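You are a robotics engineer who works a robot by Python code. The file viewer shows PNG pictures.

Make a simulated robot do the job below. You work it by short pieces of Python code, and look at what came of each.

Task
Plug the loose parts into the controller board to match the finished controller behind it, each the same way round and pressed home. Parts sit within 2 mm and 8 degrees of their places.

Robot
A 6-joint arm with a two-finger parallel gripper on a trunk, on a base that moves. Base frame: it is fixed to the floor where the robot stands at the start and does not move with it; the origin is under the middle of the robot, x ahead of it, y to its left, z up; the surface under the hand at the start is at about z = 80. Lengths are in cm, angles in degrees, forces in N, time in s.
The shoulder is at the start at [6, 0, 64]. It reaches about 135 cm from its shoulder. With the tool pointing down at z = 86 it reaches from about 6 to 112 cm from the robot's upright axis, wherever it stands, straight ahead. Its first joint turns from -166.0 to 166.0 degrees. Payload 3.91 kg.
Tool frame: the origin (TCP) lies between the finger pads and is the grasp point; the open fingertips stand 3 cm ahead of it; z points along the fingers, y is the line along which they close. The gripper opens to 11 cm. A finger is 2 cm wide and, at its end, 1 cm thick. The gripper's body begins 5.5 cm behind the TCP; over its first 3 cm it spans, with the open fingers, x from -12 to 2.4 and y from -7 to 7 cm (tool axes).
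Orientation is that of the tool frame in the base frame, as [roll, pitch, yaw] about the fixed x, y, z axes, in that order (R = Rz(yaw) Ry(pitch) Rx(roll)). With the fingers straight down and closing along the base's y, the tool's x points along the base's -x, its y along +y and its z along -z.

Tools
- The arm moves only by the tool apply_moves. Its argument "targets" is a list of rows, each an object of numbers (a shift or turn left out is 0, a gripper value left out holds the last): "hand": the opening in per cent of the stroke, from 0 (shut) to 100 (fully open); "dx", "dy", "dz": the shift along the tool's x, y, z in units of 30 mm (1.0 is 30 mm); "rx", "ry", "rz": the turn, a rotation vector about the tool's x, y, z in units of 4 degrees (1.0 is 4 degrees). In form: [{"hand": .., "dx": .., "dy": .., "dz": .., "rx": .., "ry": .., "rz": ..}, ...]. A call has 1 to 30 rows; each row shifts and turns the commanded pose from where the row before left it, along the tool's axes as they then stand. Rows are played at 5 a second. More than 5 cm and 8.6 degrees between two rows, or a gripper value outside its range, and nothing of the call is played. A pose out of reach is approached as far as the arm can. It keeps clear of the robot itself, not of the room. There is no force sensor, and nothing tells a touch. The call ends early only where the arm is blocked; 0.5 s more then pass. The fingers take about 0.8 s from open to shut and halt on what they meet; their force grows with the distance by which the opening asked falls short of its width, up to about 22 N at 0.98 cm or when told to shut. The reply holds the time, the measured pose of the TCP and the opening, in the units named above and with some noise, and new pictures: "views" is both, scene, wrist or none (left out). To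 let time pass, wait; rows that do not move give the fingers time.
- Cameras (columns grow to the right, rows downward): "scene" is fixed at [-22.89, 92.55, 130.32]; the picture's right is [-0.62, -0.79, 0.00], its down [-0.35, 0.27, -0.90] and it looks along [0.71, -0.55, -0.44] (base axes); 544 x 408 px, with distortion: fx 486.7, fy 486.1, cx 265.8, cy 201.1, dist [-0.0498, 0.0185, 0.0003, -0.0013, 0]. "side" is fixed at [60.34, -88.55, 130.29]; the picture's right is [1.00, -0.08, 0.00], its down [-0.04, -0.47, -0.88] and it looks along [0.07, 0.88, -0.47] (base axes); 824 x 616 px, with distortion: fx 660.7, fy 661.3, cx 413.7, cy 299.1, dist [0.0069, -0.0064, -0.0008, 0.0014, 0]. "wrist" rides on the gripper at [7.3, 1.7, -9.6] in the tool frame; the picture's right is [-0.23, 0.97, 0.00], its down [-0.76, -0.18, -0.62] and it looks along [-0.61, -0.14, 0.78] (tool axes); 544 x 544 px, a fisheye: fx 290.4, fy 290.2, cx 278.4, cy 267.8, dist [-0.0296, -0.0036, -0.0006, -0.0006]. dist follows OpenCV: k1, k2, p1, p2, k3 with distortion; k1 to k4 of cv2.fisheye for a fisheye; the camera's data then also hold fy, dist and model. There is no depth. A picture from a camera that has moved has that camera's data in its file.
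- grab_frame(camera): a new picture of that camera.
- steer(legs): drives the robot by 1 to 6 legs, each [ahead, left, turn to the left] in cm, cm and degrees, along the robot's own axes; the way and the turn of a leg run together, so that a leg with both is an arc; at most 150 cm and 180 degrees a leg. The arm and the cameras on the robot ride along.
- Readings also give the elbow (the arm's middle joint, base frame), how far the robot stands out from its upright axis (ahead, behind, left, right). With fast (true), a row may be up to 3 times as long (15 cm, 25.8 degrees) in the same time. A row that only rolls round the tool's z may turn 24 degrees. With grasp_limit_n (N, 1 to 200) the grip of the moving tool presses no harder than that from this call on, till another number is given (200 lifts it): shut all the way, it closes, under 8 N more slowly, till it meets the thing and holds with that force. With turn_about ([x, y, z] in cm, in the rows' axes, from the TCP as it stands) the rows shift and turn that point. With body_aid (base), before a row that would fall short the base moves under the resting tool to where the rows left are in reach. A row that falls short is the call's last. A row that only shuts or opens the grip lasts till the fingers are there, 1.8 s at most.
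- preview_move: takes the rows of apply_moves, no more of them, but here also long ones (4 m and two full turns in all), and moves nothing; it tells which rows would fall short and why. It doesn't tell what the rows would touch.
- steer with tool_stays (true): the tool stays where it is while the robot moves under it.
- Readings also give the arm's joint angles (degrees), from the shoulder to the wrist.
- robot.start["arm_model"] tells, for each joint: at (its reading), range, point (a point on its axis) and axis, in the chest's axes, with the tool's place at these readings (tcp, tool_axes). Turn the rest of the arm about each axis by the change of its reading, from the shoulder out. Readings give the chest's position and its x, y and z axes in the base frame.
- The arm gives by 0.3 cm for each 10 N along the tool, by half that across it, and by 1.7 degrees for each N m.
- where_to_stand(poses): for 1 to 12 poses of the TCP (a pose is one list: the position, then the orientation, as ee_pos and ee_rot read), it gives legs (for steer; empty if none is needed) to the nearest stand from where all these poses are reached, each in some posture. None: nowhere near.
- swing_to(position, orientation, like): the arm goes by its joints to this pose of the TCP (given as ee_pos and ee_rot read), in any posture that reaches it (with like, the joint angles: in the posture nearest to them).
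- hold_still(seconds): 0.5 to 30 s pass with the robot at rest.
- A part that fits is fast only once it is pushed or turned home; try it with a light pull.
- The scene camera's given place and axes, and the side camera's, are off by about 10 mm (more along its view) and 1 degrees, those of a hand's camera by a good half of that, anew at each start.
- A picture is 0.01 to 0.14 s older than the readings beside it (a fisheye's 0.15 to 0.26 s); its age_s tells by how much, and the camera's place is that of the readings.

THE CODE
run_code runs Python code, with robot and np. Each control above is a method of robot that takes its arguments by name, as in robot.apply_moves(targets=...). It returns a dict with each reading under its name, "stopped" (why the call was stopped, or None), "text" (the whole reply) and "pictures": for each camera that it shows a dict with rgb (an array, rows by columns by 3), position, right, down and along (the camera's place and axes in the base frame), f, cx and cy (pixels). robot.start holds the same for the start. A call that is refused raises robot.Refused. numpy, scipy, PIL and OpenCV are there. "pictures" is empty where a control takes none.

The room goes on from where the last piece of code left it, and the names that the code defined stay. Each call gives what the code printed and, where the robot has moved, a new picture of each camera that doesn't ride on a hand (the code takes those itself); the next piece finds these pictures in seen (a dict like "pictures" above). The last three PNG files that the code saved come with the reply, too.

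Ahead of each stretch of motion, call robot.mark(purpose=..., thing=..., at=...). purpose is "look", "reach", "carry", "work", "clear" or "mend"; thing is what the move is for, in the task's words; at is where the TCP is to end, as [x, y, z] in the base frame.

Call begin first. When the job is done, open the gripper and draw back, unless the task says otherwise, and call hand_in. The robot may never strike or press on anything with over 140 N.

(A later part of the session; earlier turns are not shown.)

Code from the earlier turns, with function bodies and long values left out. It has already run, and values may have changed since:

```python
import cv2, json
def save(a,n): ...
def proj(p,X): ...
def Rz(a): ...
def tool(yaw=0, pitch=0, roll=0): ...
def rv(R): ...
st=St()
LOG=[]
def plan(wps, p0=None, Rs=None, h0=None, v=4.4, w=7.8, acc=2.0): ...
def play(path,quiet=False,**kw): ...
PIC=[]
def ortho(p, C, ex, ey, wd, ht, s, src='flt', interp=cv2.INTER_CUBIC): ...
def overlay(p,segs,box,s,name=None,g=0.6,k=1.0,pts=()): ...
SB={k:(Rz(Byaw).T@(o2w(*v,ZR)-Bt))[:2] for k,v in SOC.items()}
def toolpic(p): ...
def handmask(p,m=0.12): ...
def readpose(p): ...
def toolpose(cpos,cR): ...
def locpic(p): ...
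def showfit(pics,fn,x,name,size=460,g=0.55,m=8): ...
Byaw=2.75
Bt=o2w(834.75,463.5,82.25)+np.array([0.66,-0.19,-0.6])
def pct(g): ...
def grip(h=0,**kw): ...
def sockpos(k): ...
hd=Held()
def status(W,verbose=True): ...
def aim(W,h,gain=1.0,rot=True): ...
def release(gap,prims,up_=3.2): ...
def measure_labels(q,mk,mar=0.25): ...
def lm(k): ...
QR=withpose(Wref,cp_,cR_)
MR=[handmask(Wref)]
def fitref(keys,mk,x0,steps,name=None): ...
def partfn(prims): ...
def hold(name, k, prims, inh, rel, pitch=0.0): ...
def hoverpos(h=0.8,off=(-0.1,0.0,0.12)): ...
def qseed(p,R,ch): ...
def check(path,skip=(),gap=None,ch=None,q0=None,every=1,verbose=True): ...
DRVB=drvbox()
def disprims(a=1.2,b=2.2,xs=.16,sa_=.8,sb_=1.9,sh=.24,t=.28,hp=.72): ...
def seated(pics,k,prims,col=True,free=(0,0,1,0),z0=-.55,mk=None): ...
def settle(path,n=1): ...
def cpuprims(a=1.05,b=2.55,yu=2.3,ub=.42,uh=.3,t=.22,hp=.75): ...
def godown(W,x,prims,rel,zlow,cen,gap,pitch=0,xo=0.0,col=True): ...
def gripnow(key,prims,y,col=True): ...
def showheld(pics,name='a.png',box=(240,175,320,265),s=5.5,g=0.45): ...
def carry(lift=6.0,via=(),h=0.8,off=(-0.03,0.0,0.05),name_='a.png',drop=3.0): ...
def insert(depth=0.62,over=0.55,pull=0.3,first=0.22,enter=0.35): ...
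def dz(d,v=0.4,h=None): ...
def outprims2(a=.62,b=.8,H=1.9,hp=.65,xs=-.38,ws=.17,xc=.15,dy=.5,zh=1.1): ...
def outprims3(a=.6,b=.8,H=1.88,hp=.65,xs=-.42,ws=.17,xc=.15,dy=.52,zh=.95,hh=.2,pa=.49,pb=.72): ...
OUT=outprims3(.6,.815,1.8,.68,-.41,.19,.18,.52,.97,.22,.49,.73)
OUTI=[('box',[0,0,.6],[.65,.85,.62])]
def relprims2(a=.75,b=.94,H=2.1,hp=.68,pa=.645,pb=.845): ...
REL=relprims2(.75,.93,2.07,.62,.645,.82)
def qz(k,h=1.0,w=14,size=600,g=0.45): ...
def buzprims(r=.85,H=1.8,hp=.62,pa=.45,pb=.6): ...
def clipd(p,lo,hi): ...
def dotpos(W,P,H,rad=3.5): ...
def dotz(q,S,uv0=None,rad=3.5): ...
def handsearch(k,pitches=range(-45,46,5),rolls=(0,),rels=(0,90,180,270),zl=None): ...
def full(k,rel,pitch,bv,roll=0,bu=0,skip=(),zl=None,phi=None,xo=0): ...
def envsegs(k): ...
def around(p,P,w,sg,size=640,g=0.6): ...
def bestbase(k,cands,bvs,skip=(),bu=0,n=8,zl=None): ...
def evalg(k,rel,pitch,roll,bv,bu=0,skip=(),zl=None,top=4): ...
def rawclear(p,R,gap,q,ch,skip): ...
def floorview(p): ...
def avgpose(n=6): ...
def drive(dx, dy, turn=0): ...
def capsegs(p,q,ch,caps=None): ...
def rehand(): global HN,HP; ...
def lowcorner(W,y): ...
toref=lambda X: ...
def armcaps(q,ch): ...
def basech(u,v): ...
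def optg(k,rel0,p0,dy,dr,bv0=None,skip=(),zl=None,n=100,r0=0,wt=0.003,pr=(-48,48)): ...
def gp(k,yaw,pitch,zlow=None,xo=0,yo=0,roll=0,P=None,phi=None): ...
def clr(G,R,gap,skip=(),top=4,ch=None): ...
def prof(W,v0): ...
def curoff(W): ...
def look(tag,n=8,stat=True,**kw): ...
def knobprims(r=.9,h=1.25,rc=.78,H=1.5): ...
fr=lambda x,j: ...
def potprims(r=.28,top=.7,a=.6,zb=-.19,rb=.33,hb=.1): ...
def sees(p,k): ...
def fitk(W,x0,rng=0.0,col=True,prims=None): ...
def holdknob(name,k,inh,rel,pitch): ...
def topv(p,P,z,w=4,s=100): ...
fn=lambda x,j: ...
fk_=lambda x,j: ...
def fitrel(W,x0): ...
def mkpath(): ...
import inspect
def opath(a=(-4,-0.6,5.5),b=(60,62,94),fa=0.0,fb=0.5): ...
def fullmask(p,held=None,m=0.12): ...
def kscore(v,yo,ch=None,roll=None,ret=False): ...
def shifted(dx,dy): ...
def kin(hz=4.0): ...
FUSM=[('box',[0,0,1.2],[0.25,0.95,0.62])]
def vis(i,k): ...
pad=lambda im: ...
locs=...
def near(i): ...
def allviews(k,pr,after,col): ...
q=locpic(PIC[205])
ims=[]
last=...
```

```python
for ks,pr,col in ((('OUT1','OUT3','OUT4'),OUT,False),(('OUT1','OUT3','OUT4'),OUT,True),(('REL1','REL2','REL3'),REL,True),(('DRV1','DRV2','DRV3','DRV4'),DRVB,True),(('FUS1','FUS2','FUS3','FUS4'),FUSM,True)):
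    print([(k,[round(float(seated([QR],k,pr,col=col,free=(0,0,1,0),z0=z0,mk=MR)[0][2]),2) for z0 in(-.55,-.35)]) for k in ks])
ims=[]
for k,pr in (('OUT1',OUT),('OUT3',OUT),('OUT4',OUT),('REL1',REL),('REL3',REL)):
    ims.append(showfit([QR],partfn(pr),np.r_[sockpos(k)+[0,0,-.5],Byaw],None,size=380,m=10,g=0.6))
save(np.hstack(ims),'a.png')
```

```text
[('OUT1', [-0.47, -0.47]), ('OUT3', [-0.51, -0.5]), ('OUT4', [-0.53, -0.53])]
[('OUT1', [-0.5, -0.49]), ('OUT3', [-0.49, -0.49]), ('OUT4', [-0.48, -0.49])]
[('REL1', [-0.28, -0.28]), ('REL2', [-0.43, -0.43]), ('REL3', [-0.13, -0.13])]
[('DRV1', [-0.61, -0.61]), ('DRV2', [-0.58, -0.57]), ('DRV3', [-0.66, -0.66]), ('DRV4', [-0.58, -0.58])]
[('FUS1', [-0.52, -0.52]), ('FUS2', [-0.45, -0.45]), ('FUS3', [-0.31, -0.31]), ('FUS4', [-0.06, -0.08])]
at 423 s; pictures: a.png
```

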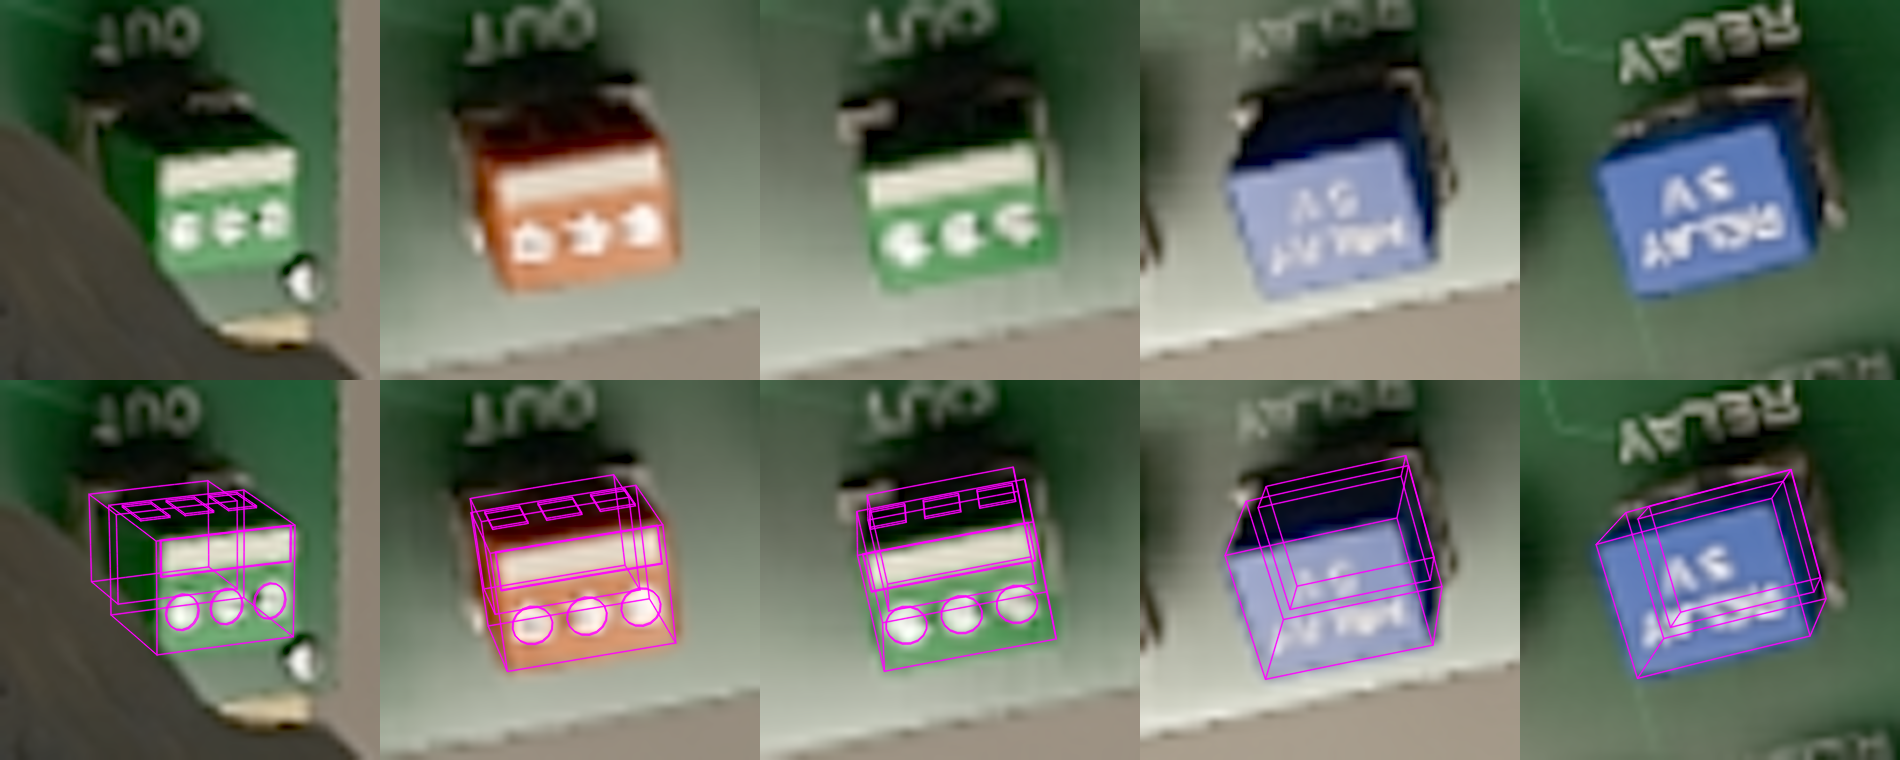

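```python
AFTER=dict(FUS3=16,FUS1=21,FUS2=30,FUS4=38,DRV2=48,DRV3=57,DIS1=69,CPU1=88,OUT4=97,REL1=106,REL2=115,BUZ1=127,OUT2=136,DRV4=148,OUT1=158,DRV1=170,POT1=179,REL3=191,OUT3=200,POT2=210)
TOP=dict(FUS=((0,0),(0.62,1.5),1.37),DRV=((0,-0.62),(1.0,0.7),0.4),OUT=((0,0),(1.05,1.5),1.3),REL=((0,0),(1.25,1.6),1.55),CPU=((0,-0.6),(1.5,3.2),0.45),DIS=((-0.9,0),(0.5,3.0),0.4),BUZ=((0,0),(1.0,1.0),1.1),POT=((0,0),(1.6,1.6),1.25))
Rb=Rz(Byaw); HM={}
def gray(p):
    q=dict(p); f=np.asarray(p['flt'],np.float32); q['g']=f[...,:3].mean(2); return q
def patch(q,k,h,mar=0.0,s=30):
    c,(a,b),_=TOP[k[:3]]; G=ortho(q,sockpos(k)+Rb@np.r_[c,h],-Rb[:,1],-Rb[:,0],b+2*mar,a+2*mar,s,src='g'); return G
def views(k):
    out=[]
    for i,t,_ in locs:
        if i<=AFTER[k] or (t=='check'): continue
        if i not in HM: HM[i]=cv2.dilate((fullmask(PIC[i],None) if False else handmask(PIC[i],0.15)).astype(np.uint8),np.ones((5,5)))>0
        q=locpic(PIC[i]); c,(a,b),h=TOP[k[:3]]
        X=np.array([sockpos(k)+Rb@np.r_[c[0]+sa*a/2,c[1]+sb*b/2,h] for sa in(-1,0,1) for sb in(-1,0,1)]); uv=proj(q,X)
        if (uv<4).any() or (uv>539).any() or np.hypot(*(uv-[278,268]).T).max()>280: continue
        ui=np.round(uv).astype(int)
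        if HM[i][ui[:,1],ui[:,0]].any(): continue
        if 245<uv[4,0]<320 and 190<uv[4,1]<300 and PIC[i]['gap']<3: continue
        out.append(i)
    return out
def hp(G): G=cv2.GaussianBlur(G,(0,0),1.0); G=G-cv2.GaussianBlur(G,(0,0),7); return (G-G.mean())/(G.std()+1e-6)
HT={}
for k in sorted(AFTER):
    ii=views(k); qs=[gray(locpic(PIC[i])) for i in ii]; h0=TOP[k[:3]][2]; hs=np.arange(h0-.45,h0+.46,.02); sc=[]
    if len(ii)<2: print(k,ii,'too few'); continue
    D=np.array([(q['position']-sockpos(k))[:2]/(q['position']-sockpos(k))[2] for q in qs]); Wt=np.linalg.norm(D[:,None]-D[None],axis=2)>0.15
    if not Wt.any(): print(k,ii,'no baseline'); continue
    for h in hs:
        A=np.array([hp(patch(q,k,h)).ravel() for q in qs]); C=A@A.T/A.shape[1]; sc.append(C[Wt].mean())
    j=int(np.argmax(sc)); HT[k]=hs[j]; print(k,len(ii),'top',round(hs[j],2),'ncc',round(sc[j],2),'baseline',round(np.linalg.norm(D[:,None]-D[None],axis=2).max(),2))
```

```text
BUZ1 5 top 1.09 ncc 0.95 baseline 0.9
CPU1 13 top 0.46 ncc 0.87 baseline 1.21
DIS1 9 top 0.39 ncc 0.61 baseline 1.23
DRV1 6 top 0.47 ncc 0.62 baseline 0.98
DRV2 27 top 0.51 ncc 0.27 baseline 1.88
DRV3 22 top 0.49 ncc 0.53 baseline 1.8
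DRV4 4 top 0.83 ncc 0.92 baseline 0.22
FUS1 17 top 1.28 ncc 0.97 baseline 1.26
FUS2 19 top 1.32 ncc 0.94 baseline 1.08
FUS3 24 top 1.3 ncc 0.91 baseline 1.36
FUS4 22 top 1.3 ncc 0.91 baseline 1.33
OUT1 7 top 1.35 ncc 0.65 baseline 1.53
OUT2 11 top 1.35 ncc 0.72 baseline 1.04
OUT3 3 top 1.33 ncc 0.95 baseline 0.27
OUT4 14 top 1.45 ncc 0.83 baseline 1.37
POT1 7 top 1.44 ncc 0.36 baseline 0.96
POT2 [211] too few
REL1 4 top 1.64 ncc 0.94 baseline 0.9
REL2 4 top 1.64 ncc 0.95 baseline 0.9
REL3 [205] too few
at 423 s; pictures: none, as the robot has not moved
```

```python
def vsTwin(k,tw,ii,iit):
    ht=HT[tw]; out=[]
    for i in ii:
        q=gray(locpic(PIC[i])); d=Rb.T@(q['position']-sockpos(k)-[0,0,ht]); d=d[:2]/d[2]
        T_=np.mean([hp(patch(gray(locpic(PIC[j])),tw,ht)) for j in iit],0).astype(np.float32)
        G=hp(patch(q,k,ht,mar=0.3)).astype(np.float32); cc=cv2.matchTemplate(G,T_,cv2.TM_CCOEFF_NORMED); j,i_=np.unravel_index(cc.argmax(),cc.shape)
        pb=lambda a,b,c:(a-c)/(2*(a-2*b+c))
        try: du=(i_+pb(*cc[j,i_-1:i_+2])-(cc.shape[1]-1)/2)/30; dv=(j+pb(*cc[j-1:j+2,i_])-(cc.shape[0]-1)/2)/30
        except Exception: continue
        s=np.array([-dv,-du]); print(k,i,'shift',np.round(s,3),'view',np.round(d,2),'-> dh',round(float(-s@d/(d@d)),3),'cc',round(float(cc.max()),2))
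vsTwin('REL3','REL1',[205,210,211],views('REL1'))
vsTwin('REL1','REL1',[205,210],views('REL1'))
vsTwin('DRV4','DRV3',[175,179,185,191,205,210],[185,191,205,210,175,179])
vsTwin('DRV3','DRV3',[175,179,185,191,205,210],[185,191,205,210,175,179])
vsTwin('OUT4','OUT2',[101,121,131,175,205],views('OUT2'))
vsTwin('OUT3','OUT2',[205,210,211],views('OUT2'))
```

```text
REL3 205 shift [ 0.046 -0.083] view [-0.44  0.54] -> dh 0.135 cc 0.89
REL3 210 shift [ 0.052 -0.097] view [-0.49  0.61] -> dh 0.137 cc 0.9
REL3 211 shift [ 0.034 -0.052] view [-0.33  0.33] -> dh 0.131 cc 0.88
REL1 205 shift [0.012 0.   ] view [-0.75  0.54] -> dh 0.01 cc 0.93
REL1 210 shift [0.011 0.005] view [-0.84  0.61] -> dh 0.006 cc 0.87
DRV4 175 shift [ 0.19 -0.17] view [-0.59  0.21] -> dh 0.376 cc 0.56
DRV4 179 shift [ 0.088 -0.173] view [-0.67  0.22] -> dh 0.196 cc 0.51
DRV4 185 shift [0.041 0.019] view [-0.33 -0.16] -> dh 0.123 cc 0.82
DRV4 191 shift [0.036 0.029] view [-0.36 -0.18] -> dh 0.112 cc 0.84
DRV4 205 shift [ 0.025 -0.18 ] view [-0.44  0.23] -> dh 0.213 cc 0.49
DRV4 210 shift [ 0.062 -0.211] view [-0.49  0.26] -> dh 0.278 cc 0.41
DRV3 175 shift [ 0.002 -0.011] view [-0.59 -0.04] -> dh 0.002 cc 0.81
DRV3 179 shift [ 0.008 -0.012] view [-0.67 -0.05] -> dh 0.011 cc 0.75
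DRV3 185 shift [-0.004 -0.01 ] view [-0.33 -0.41] -> dh -0.019 cc 0.88
DRV3 191 shift [-0.002 -0.013] view [-0.36 -0.46] -> dh -0.019 cc 0.91
DRV3 205 shift [ 0.002 -0.014] view [-0.44 -0.02] -> dh 0.002 cc 0.83
DRV3 210 shift [-0.012 -0.011] view [-0.49 -0.02] -> dh -0.026 cc 0.88
OUT4 101 shift [0.09  0.025] view [-0.55 -0.18] -> dh 0.162 cc 0.88
OUT4 121 shift [0.119 0.017] view [-0.89 -0.47] -> dh 0.113 cc 0.83
OUT4 131 shift [ 0.039 -0.066] view [-0.09  0.64] -> dh 0.111 cc 0.91
OUT4 175 shift [ 0.125 -0.075] view [-0.88  0.22] -> dh 0.153 cc 0.75
OUT4 205 shift [ 0.124 -0.063] view [-0.74  0.24] -> dh 0.177 cc 0.79
OUT3 205 shift [ 0.017 -0.187] view [-0.74 -0.03] -> dh 0.014 cc 0.71
OUT3 210 shift [ 0.012 -0.171] view [-0.82 -0.02] -> dh 0.01 cc 0.68
OUT3 211 shift [ 0.027 -0.16 ] view [-0.5   0.01] -> dh 0.061 cc 0.68
at 423 s; pictures: none, as the robot has not moved
```

```python
def straddle(name,k,prims,cen_v,width,zlow,d0,via=()):
    hold(name,k,prims,[-cen_v,0,3+zlow],90,0.0); body=hd.body; hd.body=None
    G=hoverpos(d0,(0,0,0)); robot.mark(purpose='mend',thing=name,at=G.tolist())
    off=np.array([0.06,-0.08,-0.05]); top=1.25
    pa=plan(list(via)+[dict(p=G-off+[0,0,top+2.0],R=hd.Rdes,h=pct(width+1.0)),dict(p=G-off+[0,0,top],v=1.6)])
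    c,_=check(pa,(k,)); assert c>1.5
    play(settle(pa),quiet=True); W=look('hover')
    p_,R_=aim(W,d0); play(settle(plan([dict(p=p_,R=R_,v=0.8)],acc=1.5)),quiet=True); W=look('around')
    return W,body
print(clr(sockpos('OUT4')+[0,0,3.3],tool(Byaw-90,0),2.2,('OUT4',),top=4))
W,body=straddle('green terminal block','OUT4',OUT,0,1.2,0.85,-0.36)
q=locpic(W); save(np.hstack([overlay(q,[],(0,0,544,544),1.65,g=0.7)[:897,:897],cv2.resize(showfit([q],partfn(OUT),np.r_[sockpos('OUT4')+[0,0,-.36],Byaw],None,size=450,m=18,g=0.6),(450,897))]),'a.png')
```

```text
([(5.5, 'brown', 'board'), (9.5, 'brown', 'table'), (11.1, 'brown', 'sign'), (11.5, 'rail', 'refparts')], array([ 32.,   3.,   0., 110.,  -0.,  67.,  55.]), np.float64(0.01))
rows 7 clear [(7.0, 6, 'brown', 'board'), (11.0, 6, 'brown', 'table'), (12.2, 4, 'brown', 'sign')] q end [ 32.   3.   0. 109.  -0.  68.  55.] q6 min 68.0 
locate hover socks 0 labels 6 coarse [-0.05  -0.003] rms 0.019 tool-read [0.081 0.047 0.08 ] [-0.063 -0.008  0.102]
   plug-socket (board axes) [0.216 0.188 0.972] rot [ 0.053 -0.173  0.097] actual-cmd [0.254 0.115 0.032]
locate around socks 0 labels 3 coarse [-0.147 -0.058] rms 0.082 tool-read [ 0.115  0.05  -0.032] [-0.052 -0.     0.097]
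   plug-socket (board axes) [-0.13  -0.163 -0.431] rot [ 0.092 -0.149  0.091] actual-cmd [ 0.123 -0.06  -0.04 ]
at 426 s; pictures: scene, side, a.png
```

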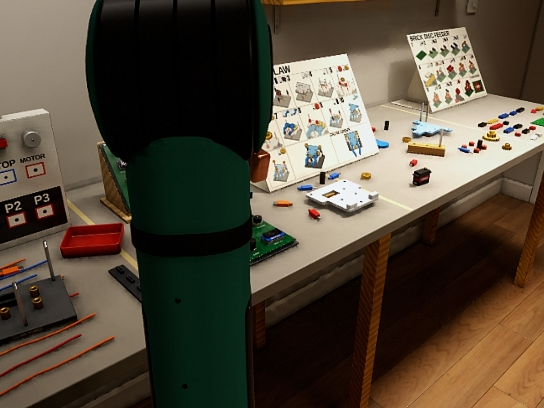

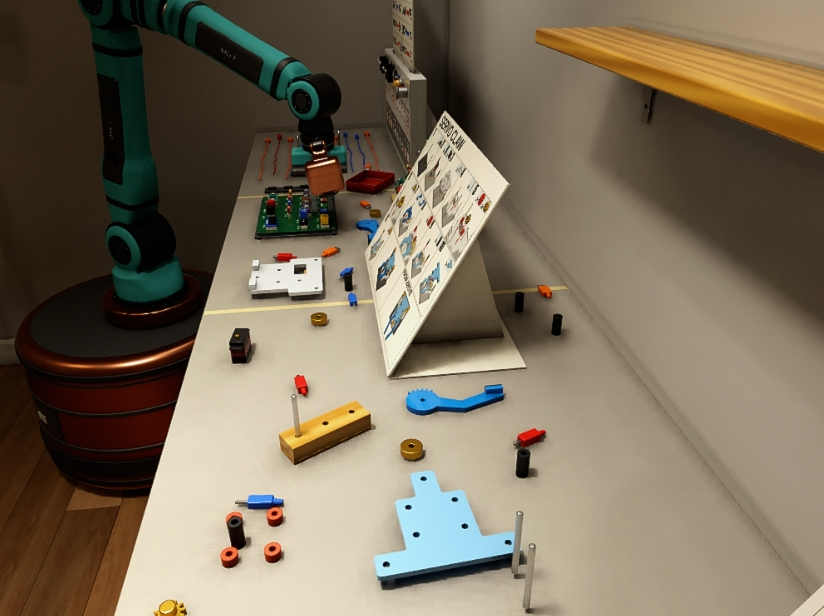

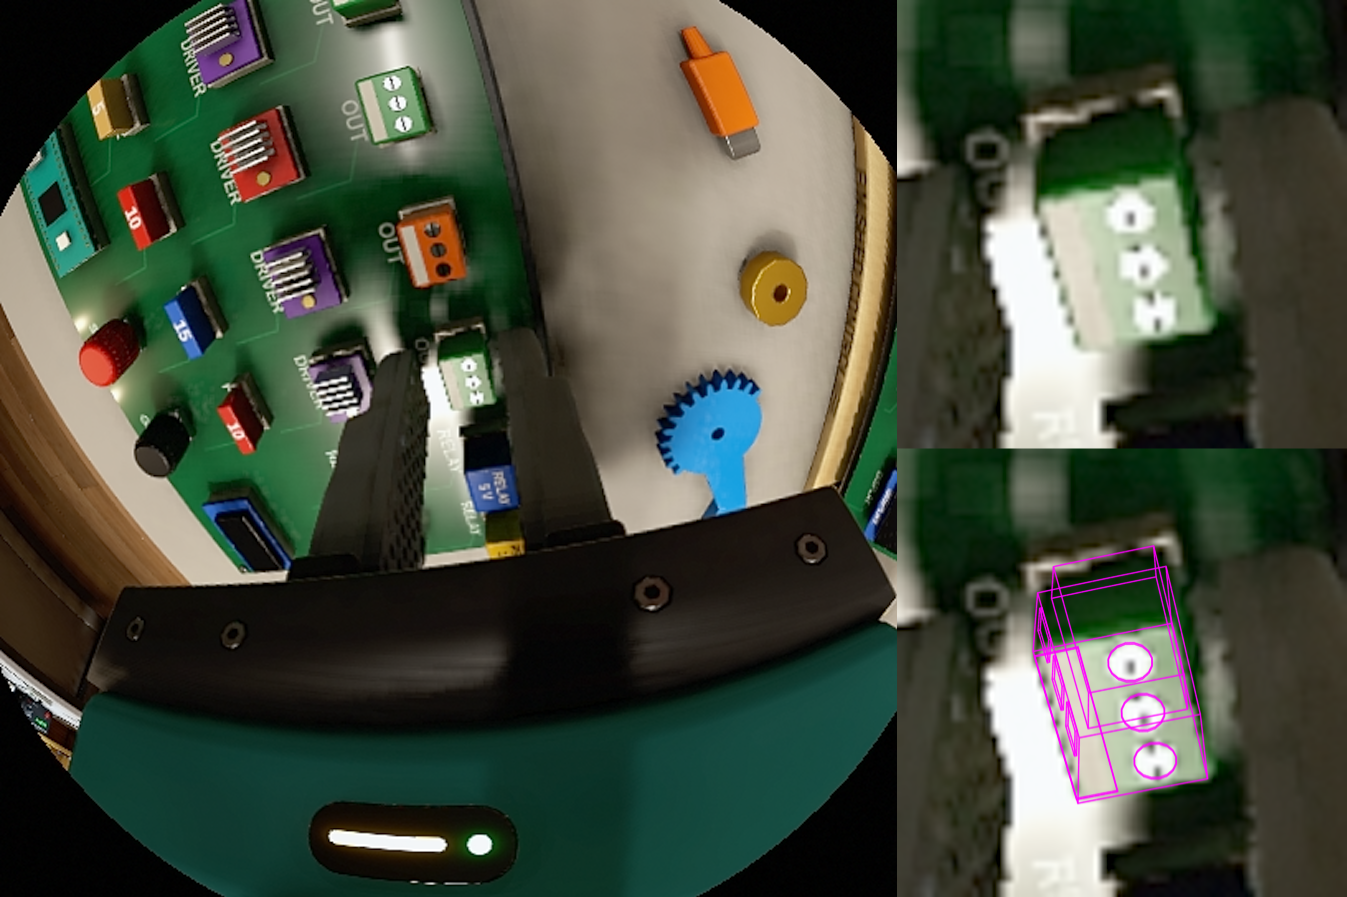

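```python
def regrip_press(body,force=0.85,more=0.13):
    e,er,tp,tR=status(PIC[-1],False); hd.free=(tp-st.cp)[2]
    p1=st.cp+Rz(Byaw)@[-0.85*e[0],0,0]
    play([(p1,st.cR.copy(),st.hand)],quiet=True); grip(0,quiet=True); LOG[-1]['contact']=True; hd.body=body
    W0=look('regrip'); e0,_,tp,_=status(W0,False); print('gap',W0['gap'],'read z',readpose(W0)[0][2])
    robot.mark(purpose='work',thing=hd.name,at=(tp-[0,0,more]).tolist())
    give=(tp-st.cp)[2]-hd.free
    dz(-(more+force)+give); W1=look('pressed'); e1,_,tp,_=status(W1,False); give=(tp-st.cp)[2]-hd.free
    print('went down',round(e0[2]-e1[2],3),'force',round(give/0.03),'read z',readpose(W1)[0][2]); return W0,W1,give
W0,W1,give=regrip_press(body)
save(np.hstack([overlay(toolpic(p),[],(245,180,320,265),9,g=0.6) for p in (W0,W1)]),'a.png')
```

```text
locate regrip socks 0 labels 3 coarse [-0.05  -0.003] rms 0.017 tool-read [ 0.021 -0.005 -0.11 ] [-0.038 -0.001  0.143]
   plug-socket (board axes) [-0.05  -0.234 -0.489] rot [ 0.084 -0.263  0.096] actual-cmd [ 0.089 -0.132 -0.097]
gap 1.21 read z 85.19922023307033
locate pressed socks 0 labels 3 coarse [-0.15  -0.008] rms 0.043 tool-read [ 0.106 -0.006 -0.101] [0.004 0.    0.073]
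   plug-socket (board axes) [ 0.003 -0.242 -0.614] rot [ 0.02  -0.47   0.086] actual-cmd [ 0.128 -0.134  0.816]
went down 0.125 force 29 read z 85.06471794151207
at 428 s; pictures: scene, side, a.png
```

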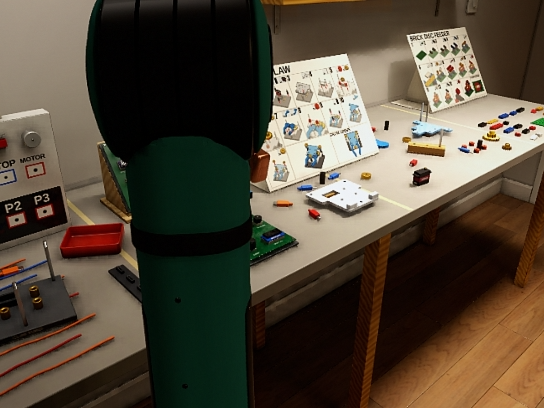

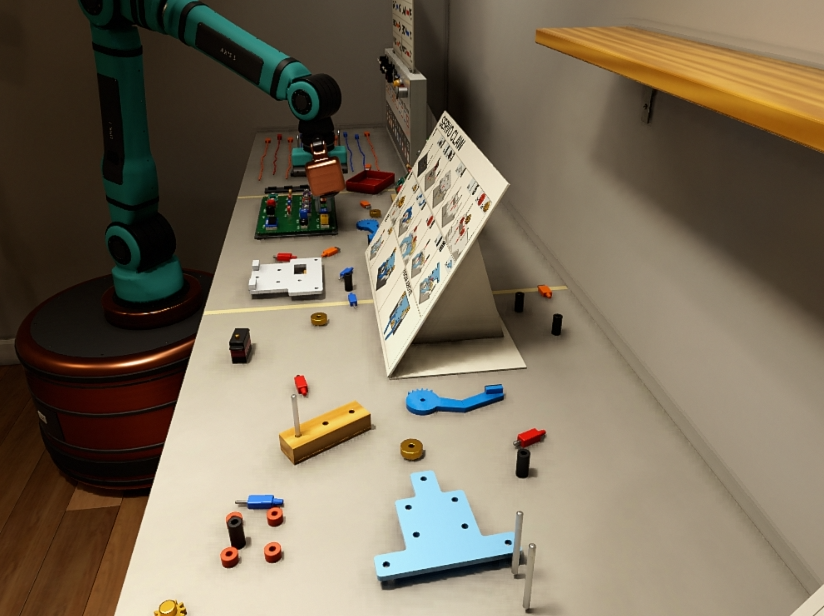

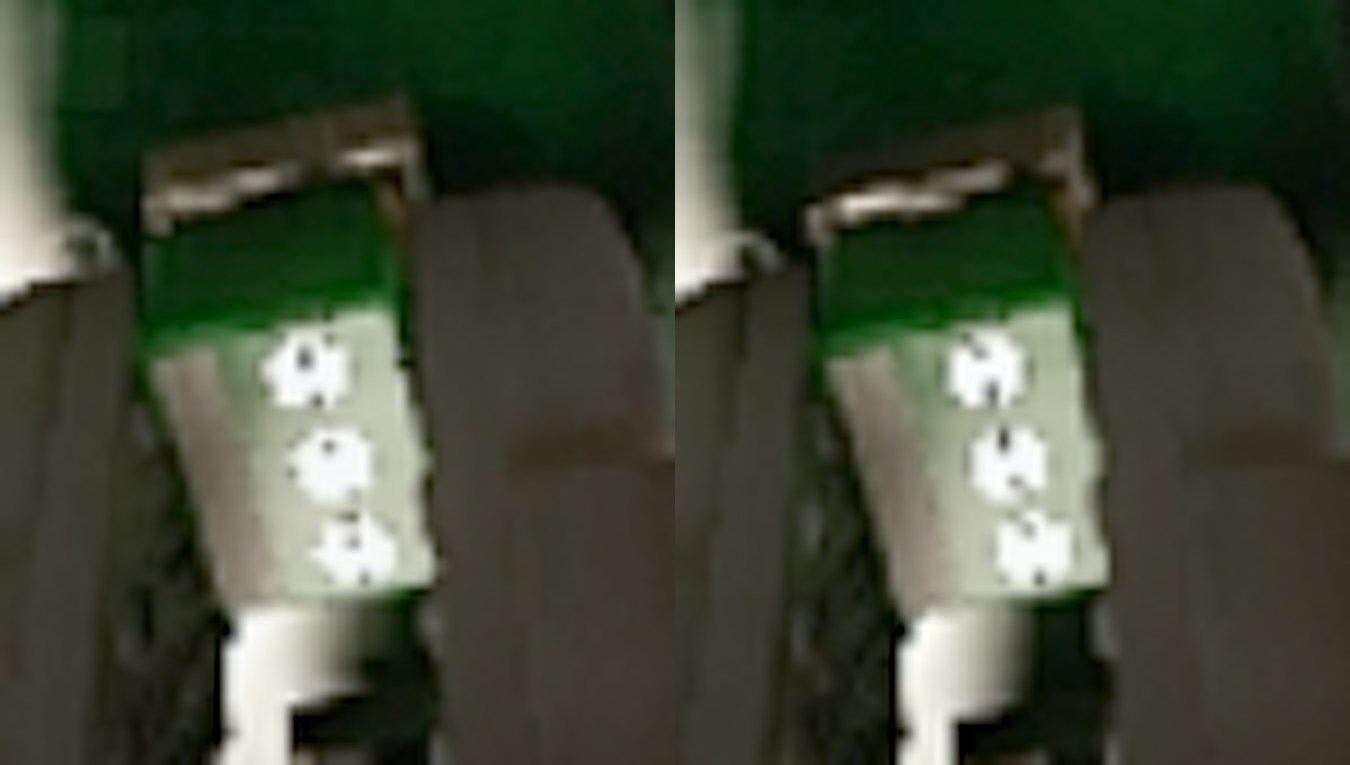

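```python
def pulltest(give,pull=0.3):
    e1=status(PIC[-1],False)[0]; dz(give+pull,v=0.45); W2=look('pull'); e2,_,tp,_=status(W2,False)
    print('rose',round(e2[2]-e1[2],3),'pull',round(-((tp-st.cp)[2]-hd.free)/0.03),'read z',readpose(W2)[0][2]); return W2
W2=pulltest(give)
save(np.hstack([overlay(toolpic(p),[],(245,180,320,265),8,g=0.6) for p in (W0,W1,W2)]),'a.png')
for p in (Wq for Wq in (PIC[-4],W0,W1,W2)): print(p['tag'],round(float(seated([locpic(p)],'OUT4',OUT,col=False,free=(0,0,1,0),z0=-.43)[0][2]),3))
```

```text
locate pull socks 0 labels 3 coarse [-0.15  -0.008] rms 0.058 tool-read [ 0.138 -0.001 -0.085] [0.04  0.001 0.143]
   plug-socket (board axes) [ 0.017 -0.245 -0.624] rot [-0.104 -0.253  0.133] actual-cmd [ 0.156 -0.127 -0.349]
rose -0.01 pull 10 read z 85.03945264517965
around -0.349
regrip -0.331
pressed -0.458
pull -0.451
at 429 s; pictures: scene, side, a.png
```

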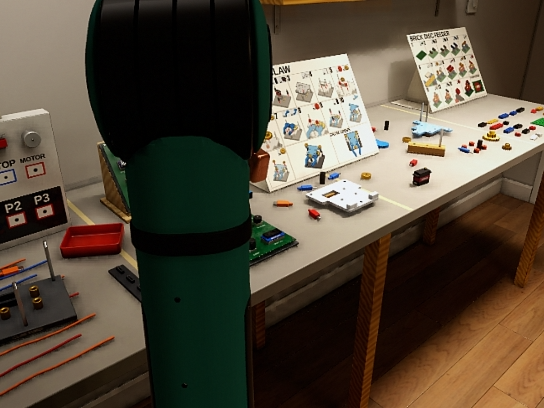

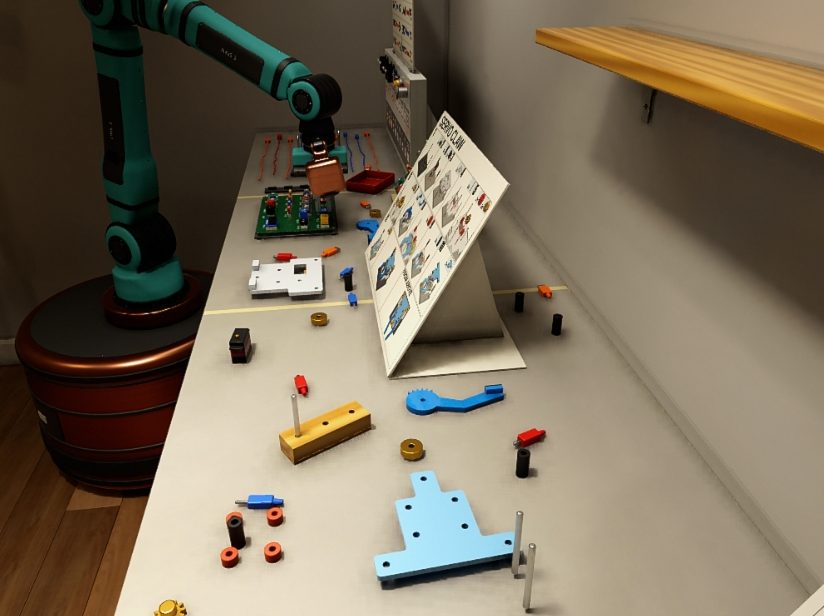

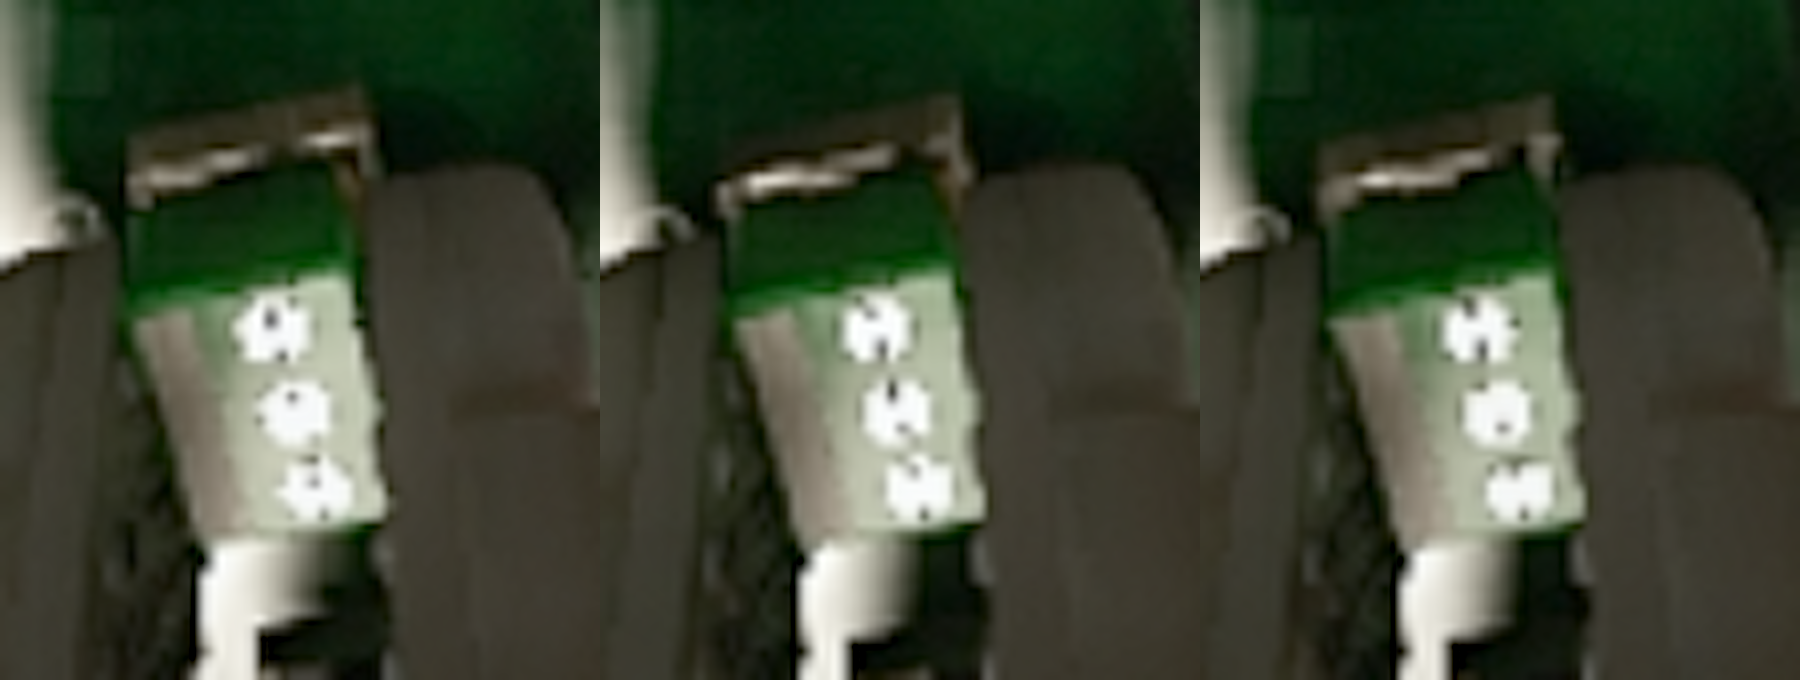

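```python
for k,pr,col,ii in (('OUT4',OUT,False,(95,96,97)),('OUT2',OUT,False,(134,135,136)),('OUT1',OUT,False,(157,158)),('OUT3',OUT,False,(199,200)),('DRV4',DRVB,True,(147,148)),('DRV1',DRVB,True,(169,170)),('DRV2',DRVB,True,(47,48)),('DRV3',DRVB,True,(56,57)),('REL3',REL,True,(190,191)),('REL1',REL,True,(105,106)),('REL2',REL,True,(114,115))):
    o=[]
    for i in ii:
        q=locpic(PIC[i]); d=Rb.T@(q['position']-sockpos(k)); 
        o.append((PIC[i]['tag'],round(float(seated([q],k,pr,col=col,free=(0,0,1,0),z0=-.45)[0][2]),3)))
    print(k,o,'view',np.round(d[:2]/d[2],2))
ims=[]
for i,k in ((96,'OUT4'),(97,'OUT4'),(135,'OUT2'),(136,'OUT2')):
    ims.append(showfit([locpic(PIC[i])],partfn(OUT),np.r_[sockpos(k)+[0,0,-.5],Byaw],None,size=450,m=10,g=0.6))
save(np.hstack(ims),'a.png')
```

```text
OUT4 [('nudge', -0.697), ('pressed', -0.563), ('pull', -0.544)] view [-0.56  0.12]
OUT2 [('nudge', -0.568), ('pressed', -0.63), ('pull', -0.643)] view [-0.1   0.11]
OUT1 [('pressed', -0.615), ('pull', -0.614)] view [-0.11 -0.22]
OUT3 [('pressed', -0.54), ('pull', -0.557)] view [0.11 0.21]
DRV4 [('pressed', -0.501), ('pull', -0.578)] view [0.1 0.1]
DRV1 [('pressed', -0.534), ('pull', -0.524)] view [0.12 0.47]
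DRV2 [('pressed', -0.489), ('pull', -0.6)] view [-0.55  0.14]
DRV3 [('pressed', -0.513), ('pull', -0.507)] view [0.12 0.55]
REL3 [('pressed', -0.46), ('pull', -0.462)] view [-0.31  0.11]
REL1 [('pressed', -0.515), ('pull', -0.514)] view [-0.54  0.12]
REL2 [('pressed', -0.542), ('pull', -0.542)] view [-0.56  0.13]
at 429 s; pictures: a.png
```

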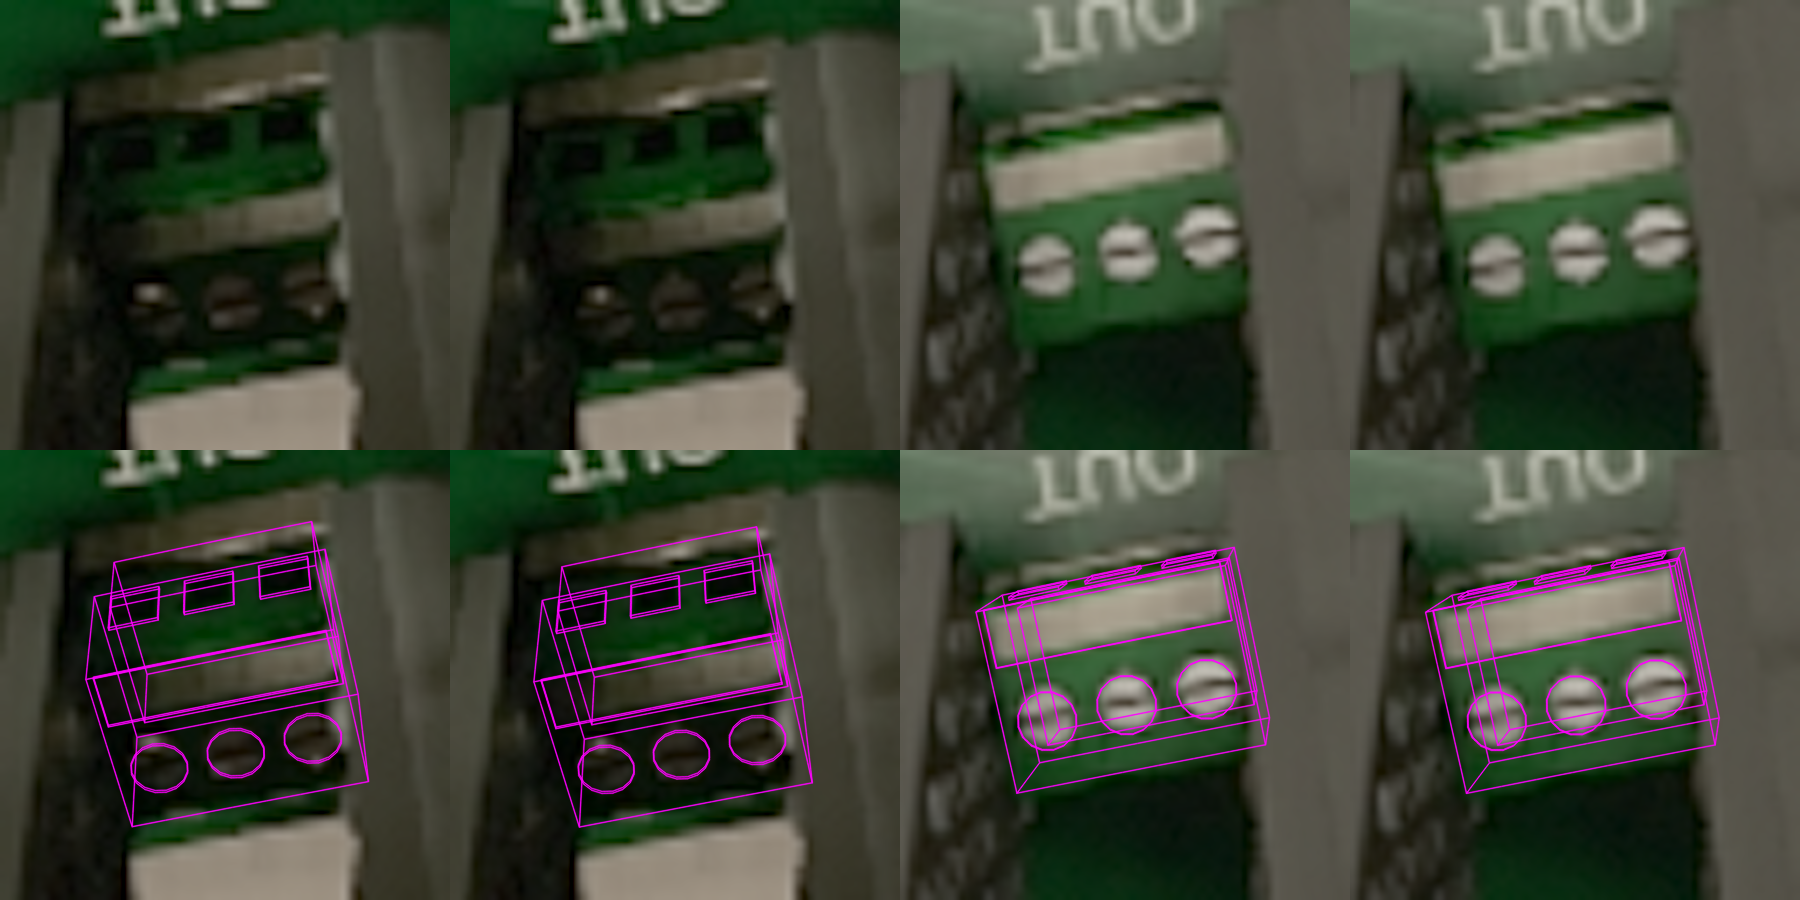

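```python
W3=look('still',verbose=False); print(round(float(seated([locpic(W3)],'OUT4',OUT,col=False,free=(0,0,1,0),z0=-.43)[0][2]),3))
release(2.2,OUTI); W4=look('released'); print(round(float(seated([locpic(W4)],'OUT4',OUT,col=False,free=(0,0,1,0),z0=-.43)[0][2]),3))
vsTwin('OUT4','OUT2',[len(PIC)-7,len(PIC)-6,len(PIC)-1],views('OUT2')); print([p['tag'] for p in PIC[-7:]])
save(np.hstack([showfit([locpic(p)],partfn(OUT),np.r_[sockpos('OUT4')+[0,0,-.5],Byaw],None,size=450,m=10,g=0.6) for p in (PIC[-6],W3,W4)]),'a.png')
```

```text
locate still socks 0 labels 3 coarse [-0.15  -0.008] rms 0.058 tool-read [ 0.138 -0.001 -0.085] [0.041 0.001 0.143]
   plug-socket (board axes) [ 0.017 -0.245 -0.623] rot [-0.103 -0.253  0.133] actual-cmd [ 0.156 -0.127 -0.349]
-0.451
locate released socks 0 labels 3 coarse [-0.097 -0.055] rms 0.062 tool-read [ 0.079  0.057 -0.031] [-0.03  -0.     0.065]
   plug-socket (board axes) [-0.106 -0.201 -0.362] rot [-0.237 -0.148  0.061] actual-cmd [ 0.038 -0.081 -0.088]
-0.469
OUT4 213 shift [ 0.017 -0.094] view [0.12 0.6 ] -> dh 0.147 cc 0.34
OUT4 218 shift [0.011 0.003] view [0.12 0.6 ] -> dh -0.008 cc 0.28
['hover', 'around', 'regrip', 'pressed', 'pull', 'still', 'released']
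at 429 s; pictures: scene, side, a.png
```

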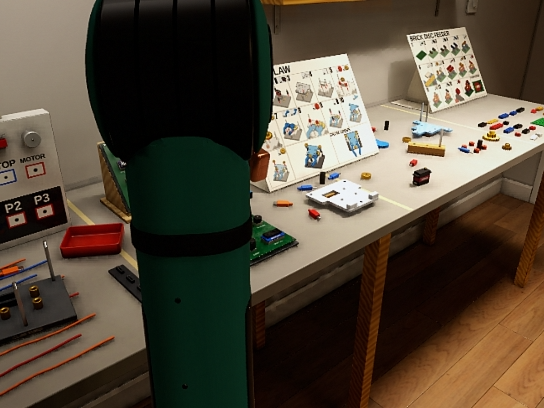

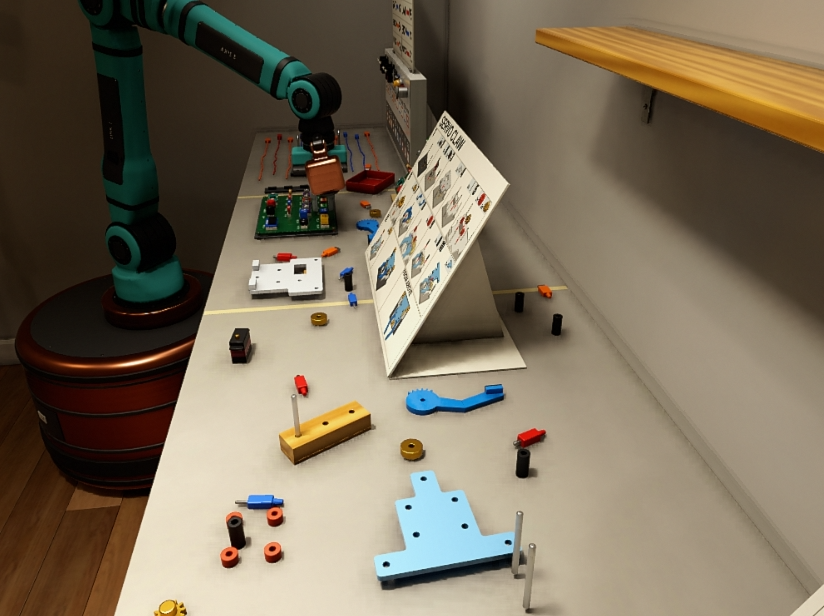

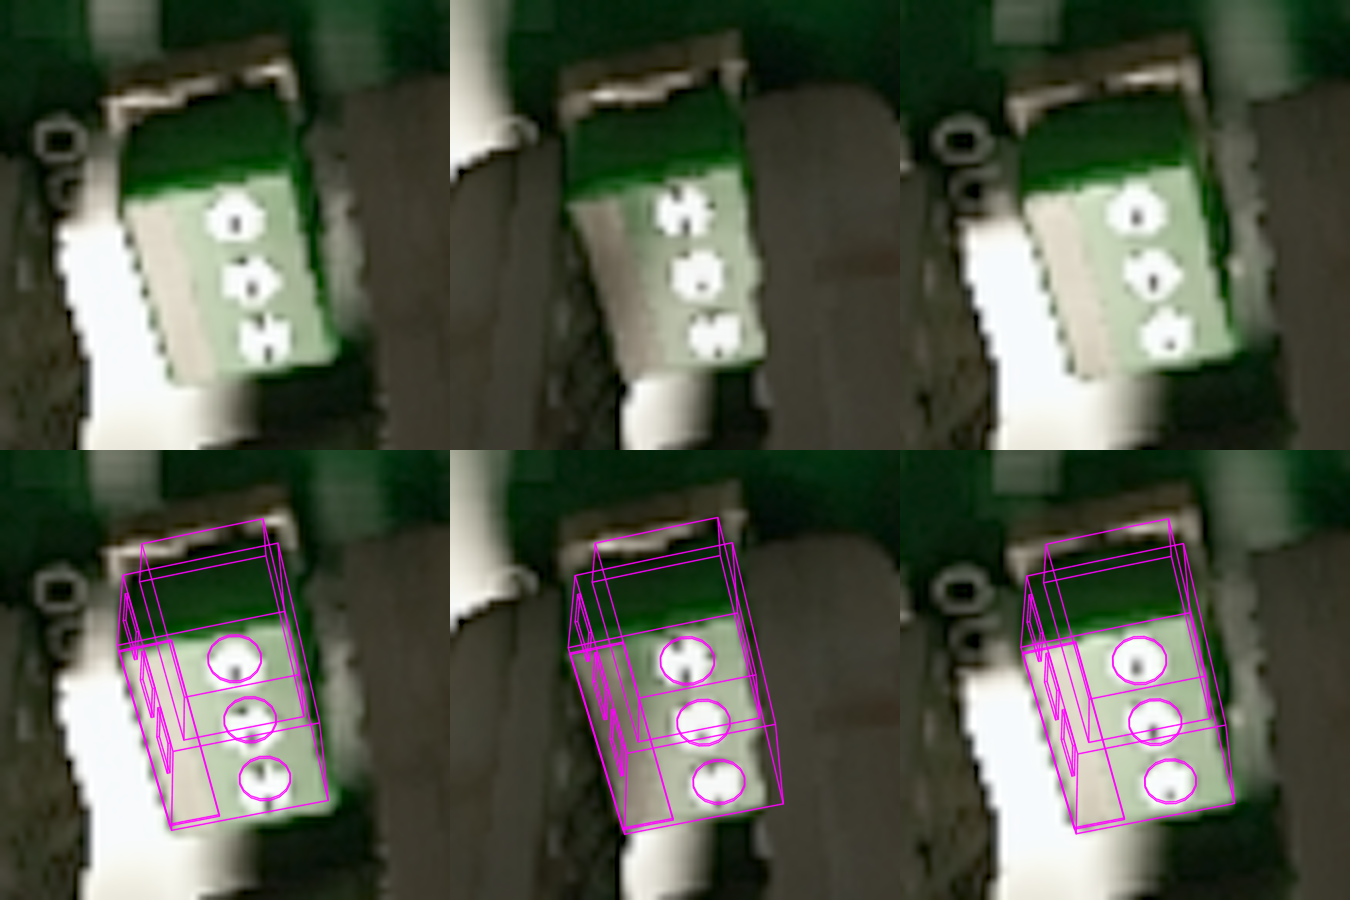

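```python
locs=[(i,p['tag'],np.round(p['tp'],1)) for i,p in enumerate(PIC) if 'loc' in p and p['tag'] in('hover','pull','check','final','released')]
def shiftof(q,k,ht,T_,mar=0.3):
    d=Rb.T@(q['position']-sockpos(k)-[0,0,ht]); d=d[:2]/d[2]
    G=hp(patch(q,k,ht,mar=mar)).astype(np.float32); cc=cv2.matchTemplate(G,T_,cv2.TM_CCOEFF_NORMED); j,i_=np.unravel_index(cc.argmax(),cc.shape)
    if min(j,i_)==0 or j==cc.shape[0]-1 or i_==cc.shape[1]-1: return None
    pb=lambda a,b,c:(a-c)/(2*(a-2*b+c))
    du=(i_+pb(*cc[j,i_-1:i_+2])-(cc.shape[1]-1)/2)/30; dv=(j+pb(*cc[j-1:j+2,i_])-(cc.shape[0]-1)/2)/30
    s=np.array([-dv,-du]); return np.round(s,3),np.round(d,2),round(float(-s@d/(d@d)),3),round(float(cc.max()),2)
qr=gray(QR); ims=[]
for k in ('FUS1','FUS2','FUS3','FUS4','DRV1','DRV2','DRV3','OUT1','OUT3','REL1','REL2','BUZ1','CPU1','DIS1'):
    T_=np.mean([hp(patch(gray(locpic(PIC[j])),k,HT[k])) for j in views(k)],0).astype(np.float32)
    print(k,'ref vs mine',shiftof(qr,k,HT[k],T_))
print(Rb.T@(QR['position']-Bt))
# residual of the reference's own labels
ob=measure_labels(QR,MR[0],0.15)
for k,v in ob.items():
    uv=proj(QR,lm(k))[0]; print(k,np.round(v[0]-uv,2),end='; ')
```

```text
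FUS1 ref vs mine (array([0.011, 0.01 ]), array([-0.05, -0.54]), 0.021, 0.92)
FUS2 ref vs mine (array([0.001, 0.002]), array([-0.05, -0.34]), 0.005, 0.94)
FUS3 ref vs mine (array([ 0.011, -0.002]), array([-0.05, -0.15]), 0.01, 0.92)
FUS4 ref vs mine (array([ 0.01, -0.  ]), array([-0.05,  0.04]), 0.129, 0.94)
DRV1 ref vs mine (array([0.047, 0.006]), array([-0.23, -0.51]), 0.043, 0.86)
DRV2 ref vs mine (array([ 0.004, -0.005]), array([-0.23, -0.33]), -0.004, 0.9)
DRV3 ref vs mine (array([-0.003, -0.014]), array([-0.23, -0.15]), -0.036, 0.9)
OUT1 ref vs mine (array([-0.009,  0.009]), array([-0.43, -0.54]), 0.002, 0.85)
OUT3 ref vs mine None
REL1 ref vs mine (array([ 0.009, -0.009]), array([-0.44,  0.24]), 0.024, 0.65)
REL2 ref vs mine (array([ 0.005, -0.003]), array([-0.44,  0.43]), 0.01, 0.8)
BUZ1 ref vs mine (array([ 0.007, -0.005]), array([-0.21,  0.42]), 0.017, 0.97)
CPU1 ref vs mine (array([0.034, 0.016]), array([ 0.14, -0.44]), 0.011, 0.92)
DIS1 ref vs mine (array([ 0.006, -0.022]), array([0.12, 0.33]), 0.053, 0.89)
[-2.528 -1.373 20.752]
LOUT1 [ 0.26 -0.06]; LOUT2 [ 0.08 -0.04]; LOUT3 [-0.1  -0.13]; LOUT4 [-0.14 -0.21]; LREL1 [-0.04 -0.03]; LREL2 [-0.13 -0.01]; LDRV1 [ 0.12 -0.07]; LDRV2 [-0.04 -0.04]; LDRV3 [ 0.   -0.05]; LDRV4 [0.02 0.06]; LREL3 [ 0.01 -0.01]; LBUZ1 [-0.04  0.07]; LFUS1 [0.02 0.06]; LFUS2 [-0.03  0.07]; LFUS3 [0.07 0.09]; LFUS4 [0.03 0.17]; LCPU1 [-0.03 -0.07]; LDIS1 [-0.05 -0.05]; LPOT1 [0.05 0.14]; LPOT2 [0.06 0.28];
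at 429 s; pictures: none, as the robot has not moved
```

```python
K3=[('cyl',[0,0,0.62],0.89,0.62),('cyl',[0,0,1.34],0.76,0.1)]
rows=[]
for k in ('POT1','POT2'):
    ims=[]
    for i in (212,213,218):
        q=locpic(PIC[i]); o=[round(float(seated([q],k,K3,col=c,free=(0,0,1,0),z0=z0)[0][2]),2) for c in (True,False) for z0 in (-.1,0.1)]; print(k,i,o)
        ims.append(showfit([q],partfn(K3),np.r_[sockpos(k)+[0,0,0.0],0],None,size=330,m=5,g=0.55))
    ims.append(showfit([QR],partfn(K3),np.r_[sockpos(k)+[0,0,0.0],0],None,size=330,m=5,g=0.55))
    rows.append(np.hstack(ims))
save(np.vstack(rows),'a.png')
```

```text
POT1 212 [0.15, 0.15, 0.08, 0.1]
POT1 213 [0.16, 0.17, 0.05, 0.1]
POT1 218 [0.16, 0.17, 0.04, 0.09]
POT2 212 [0.33, 0.39, 0.12, 0.13]
POT2 213 [0.34, 0.39, 0.09, 0.1]
POT2 218 [0.32, 0.37, 0.05, 0.09]
at 429 s; pictures: a.png
```

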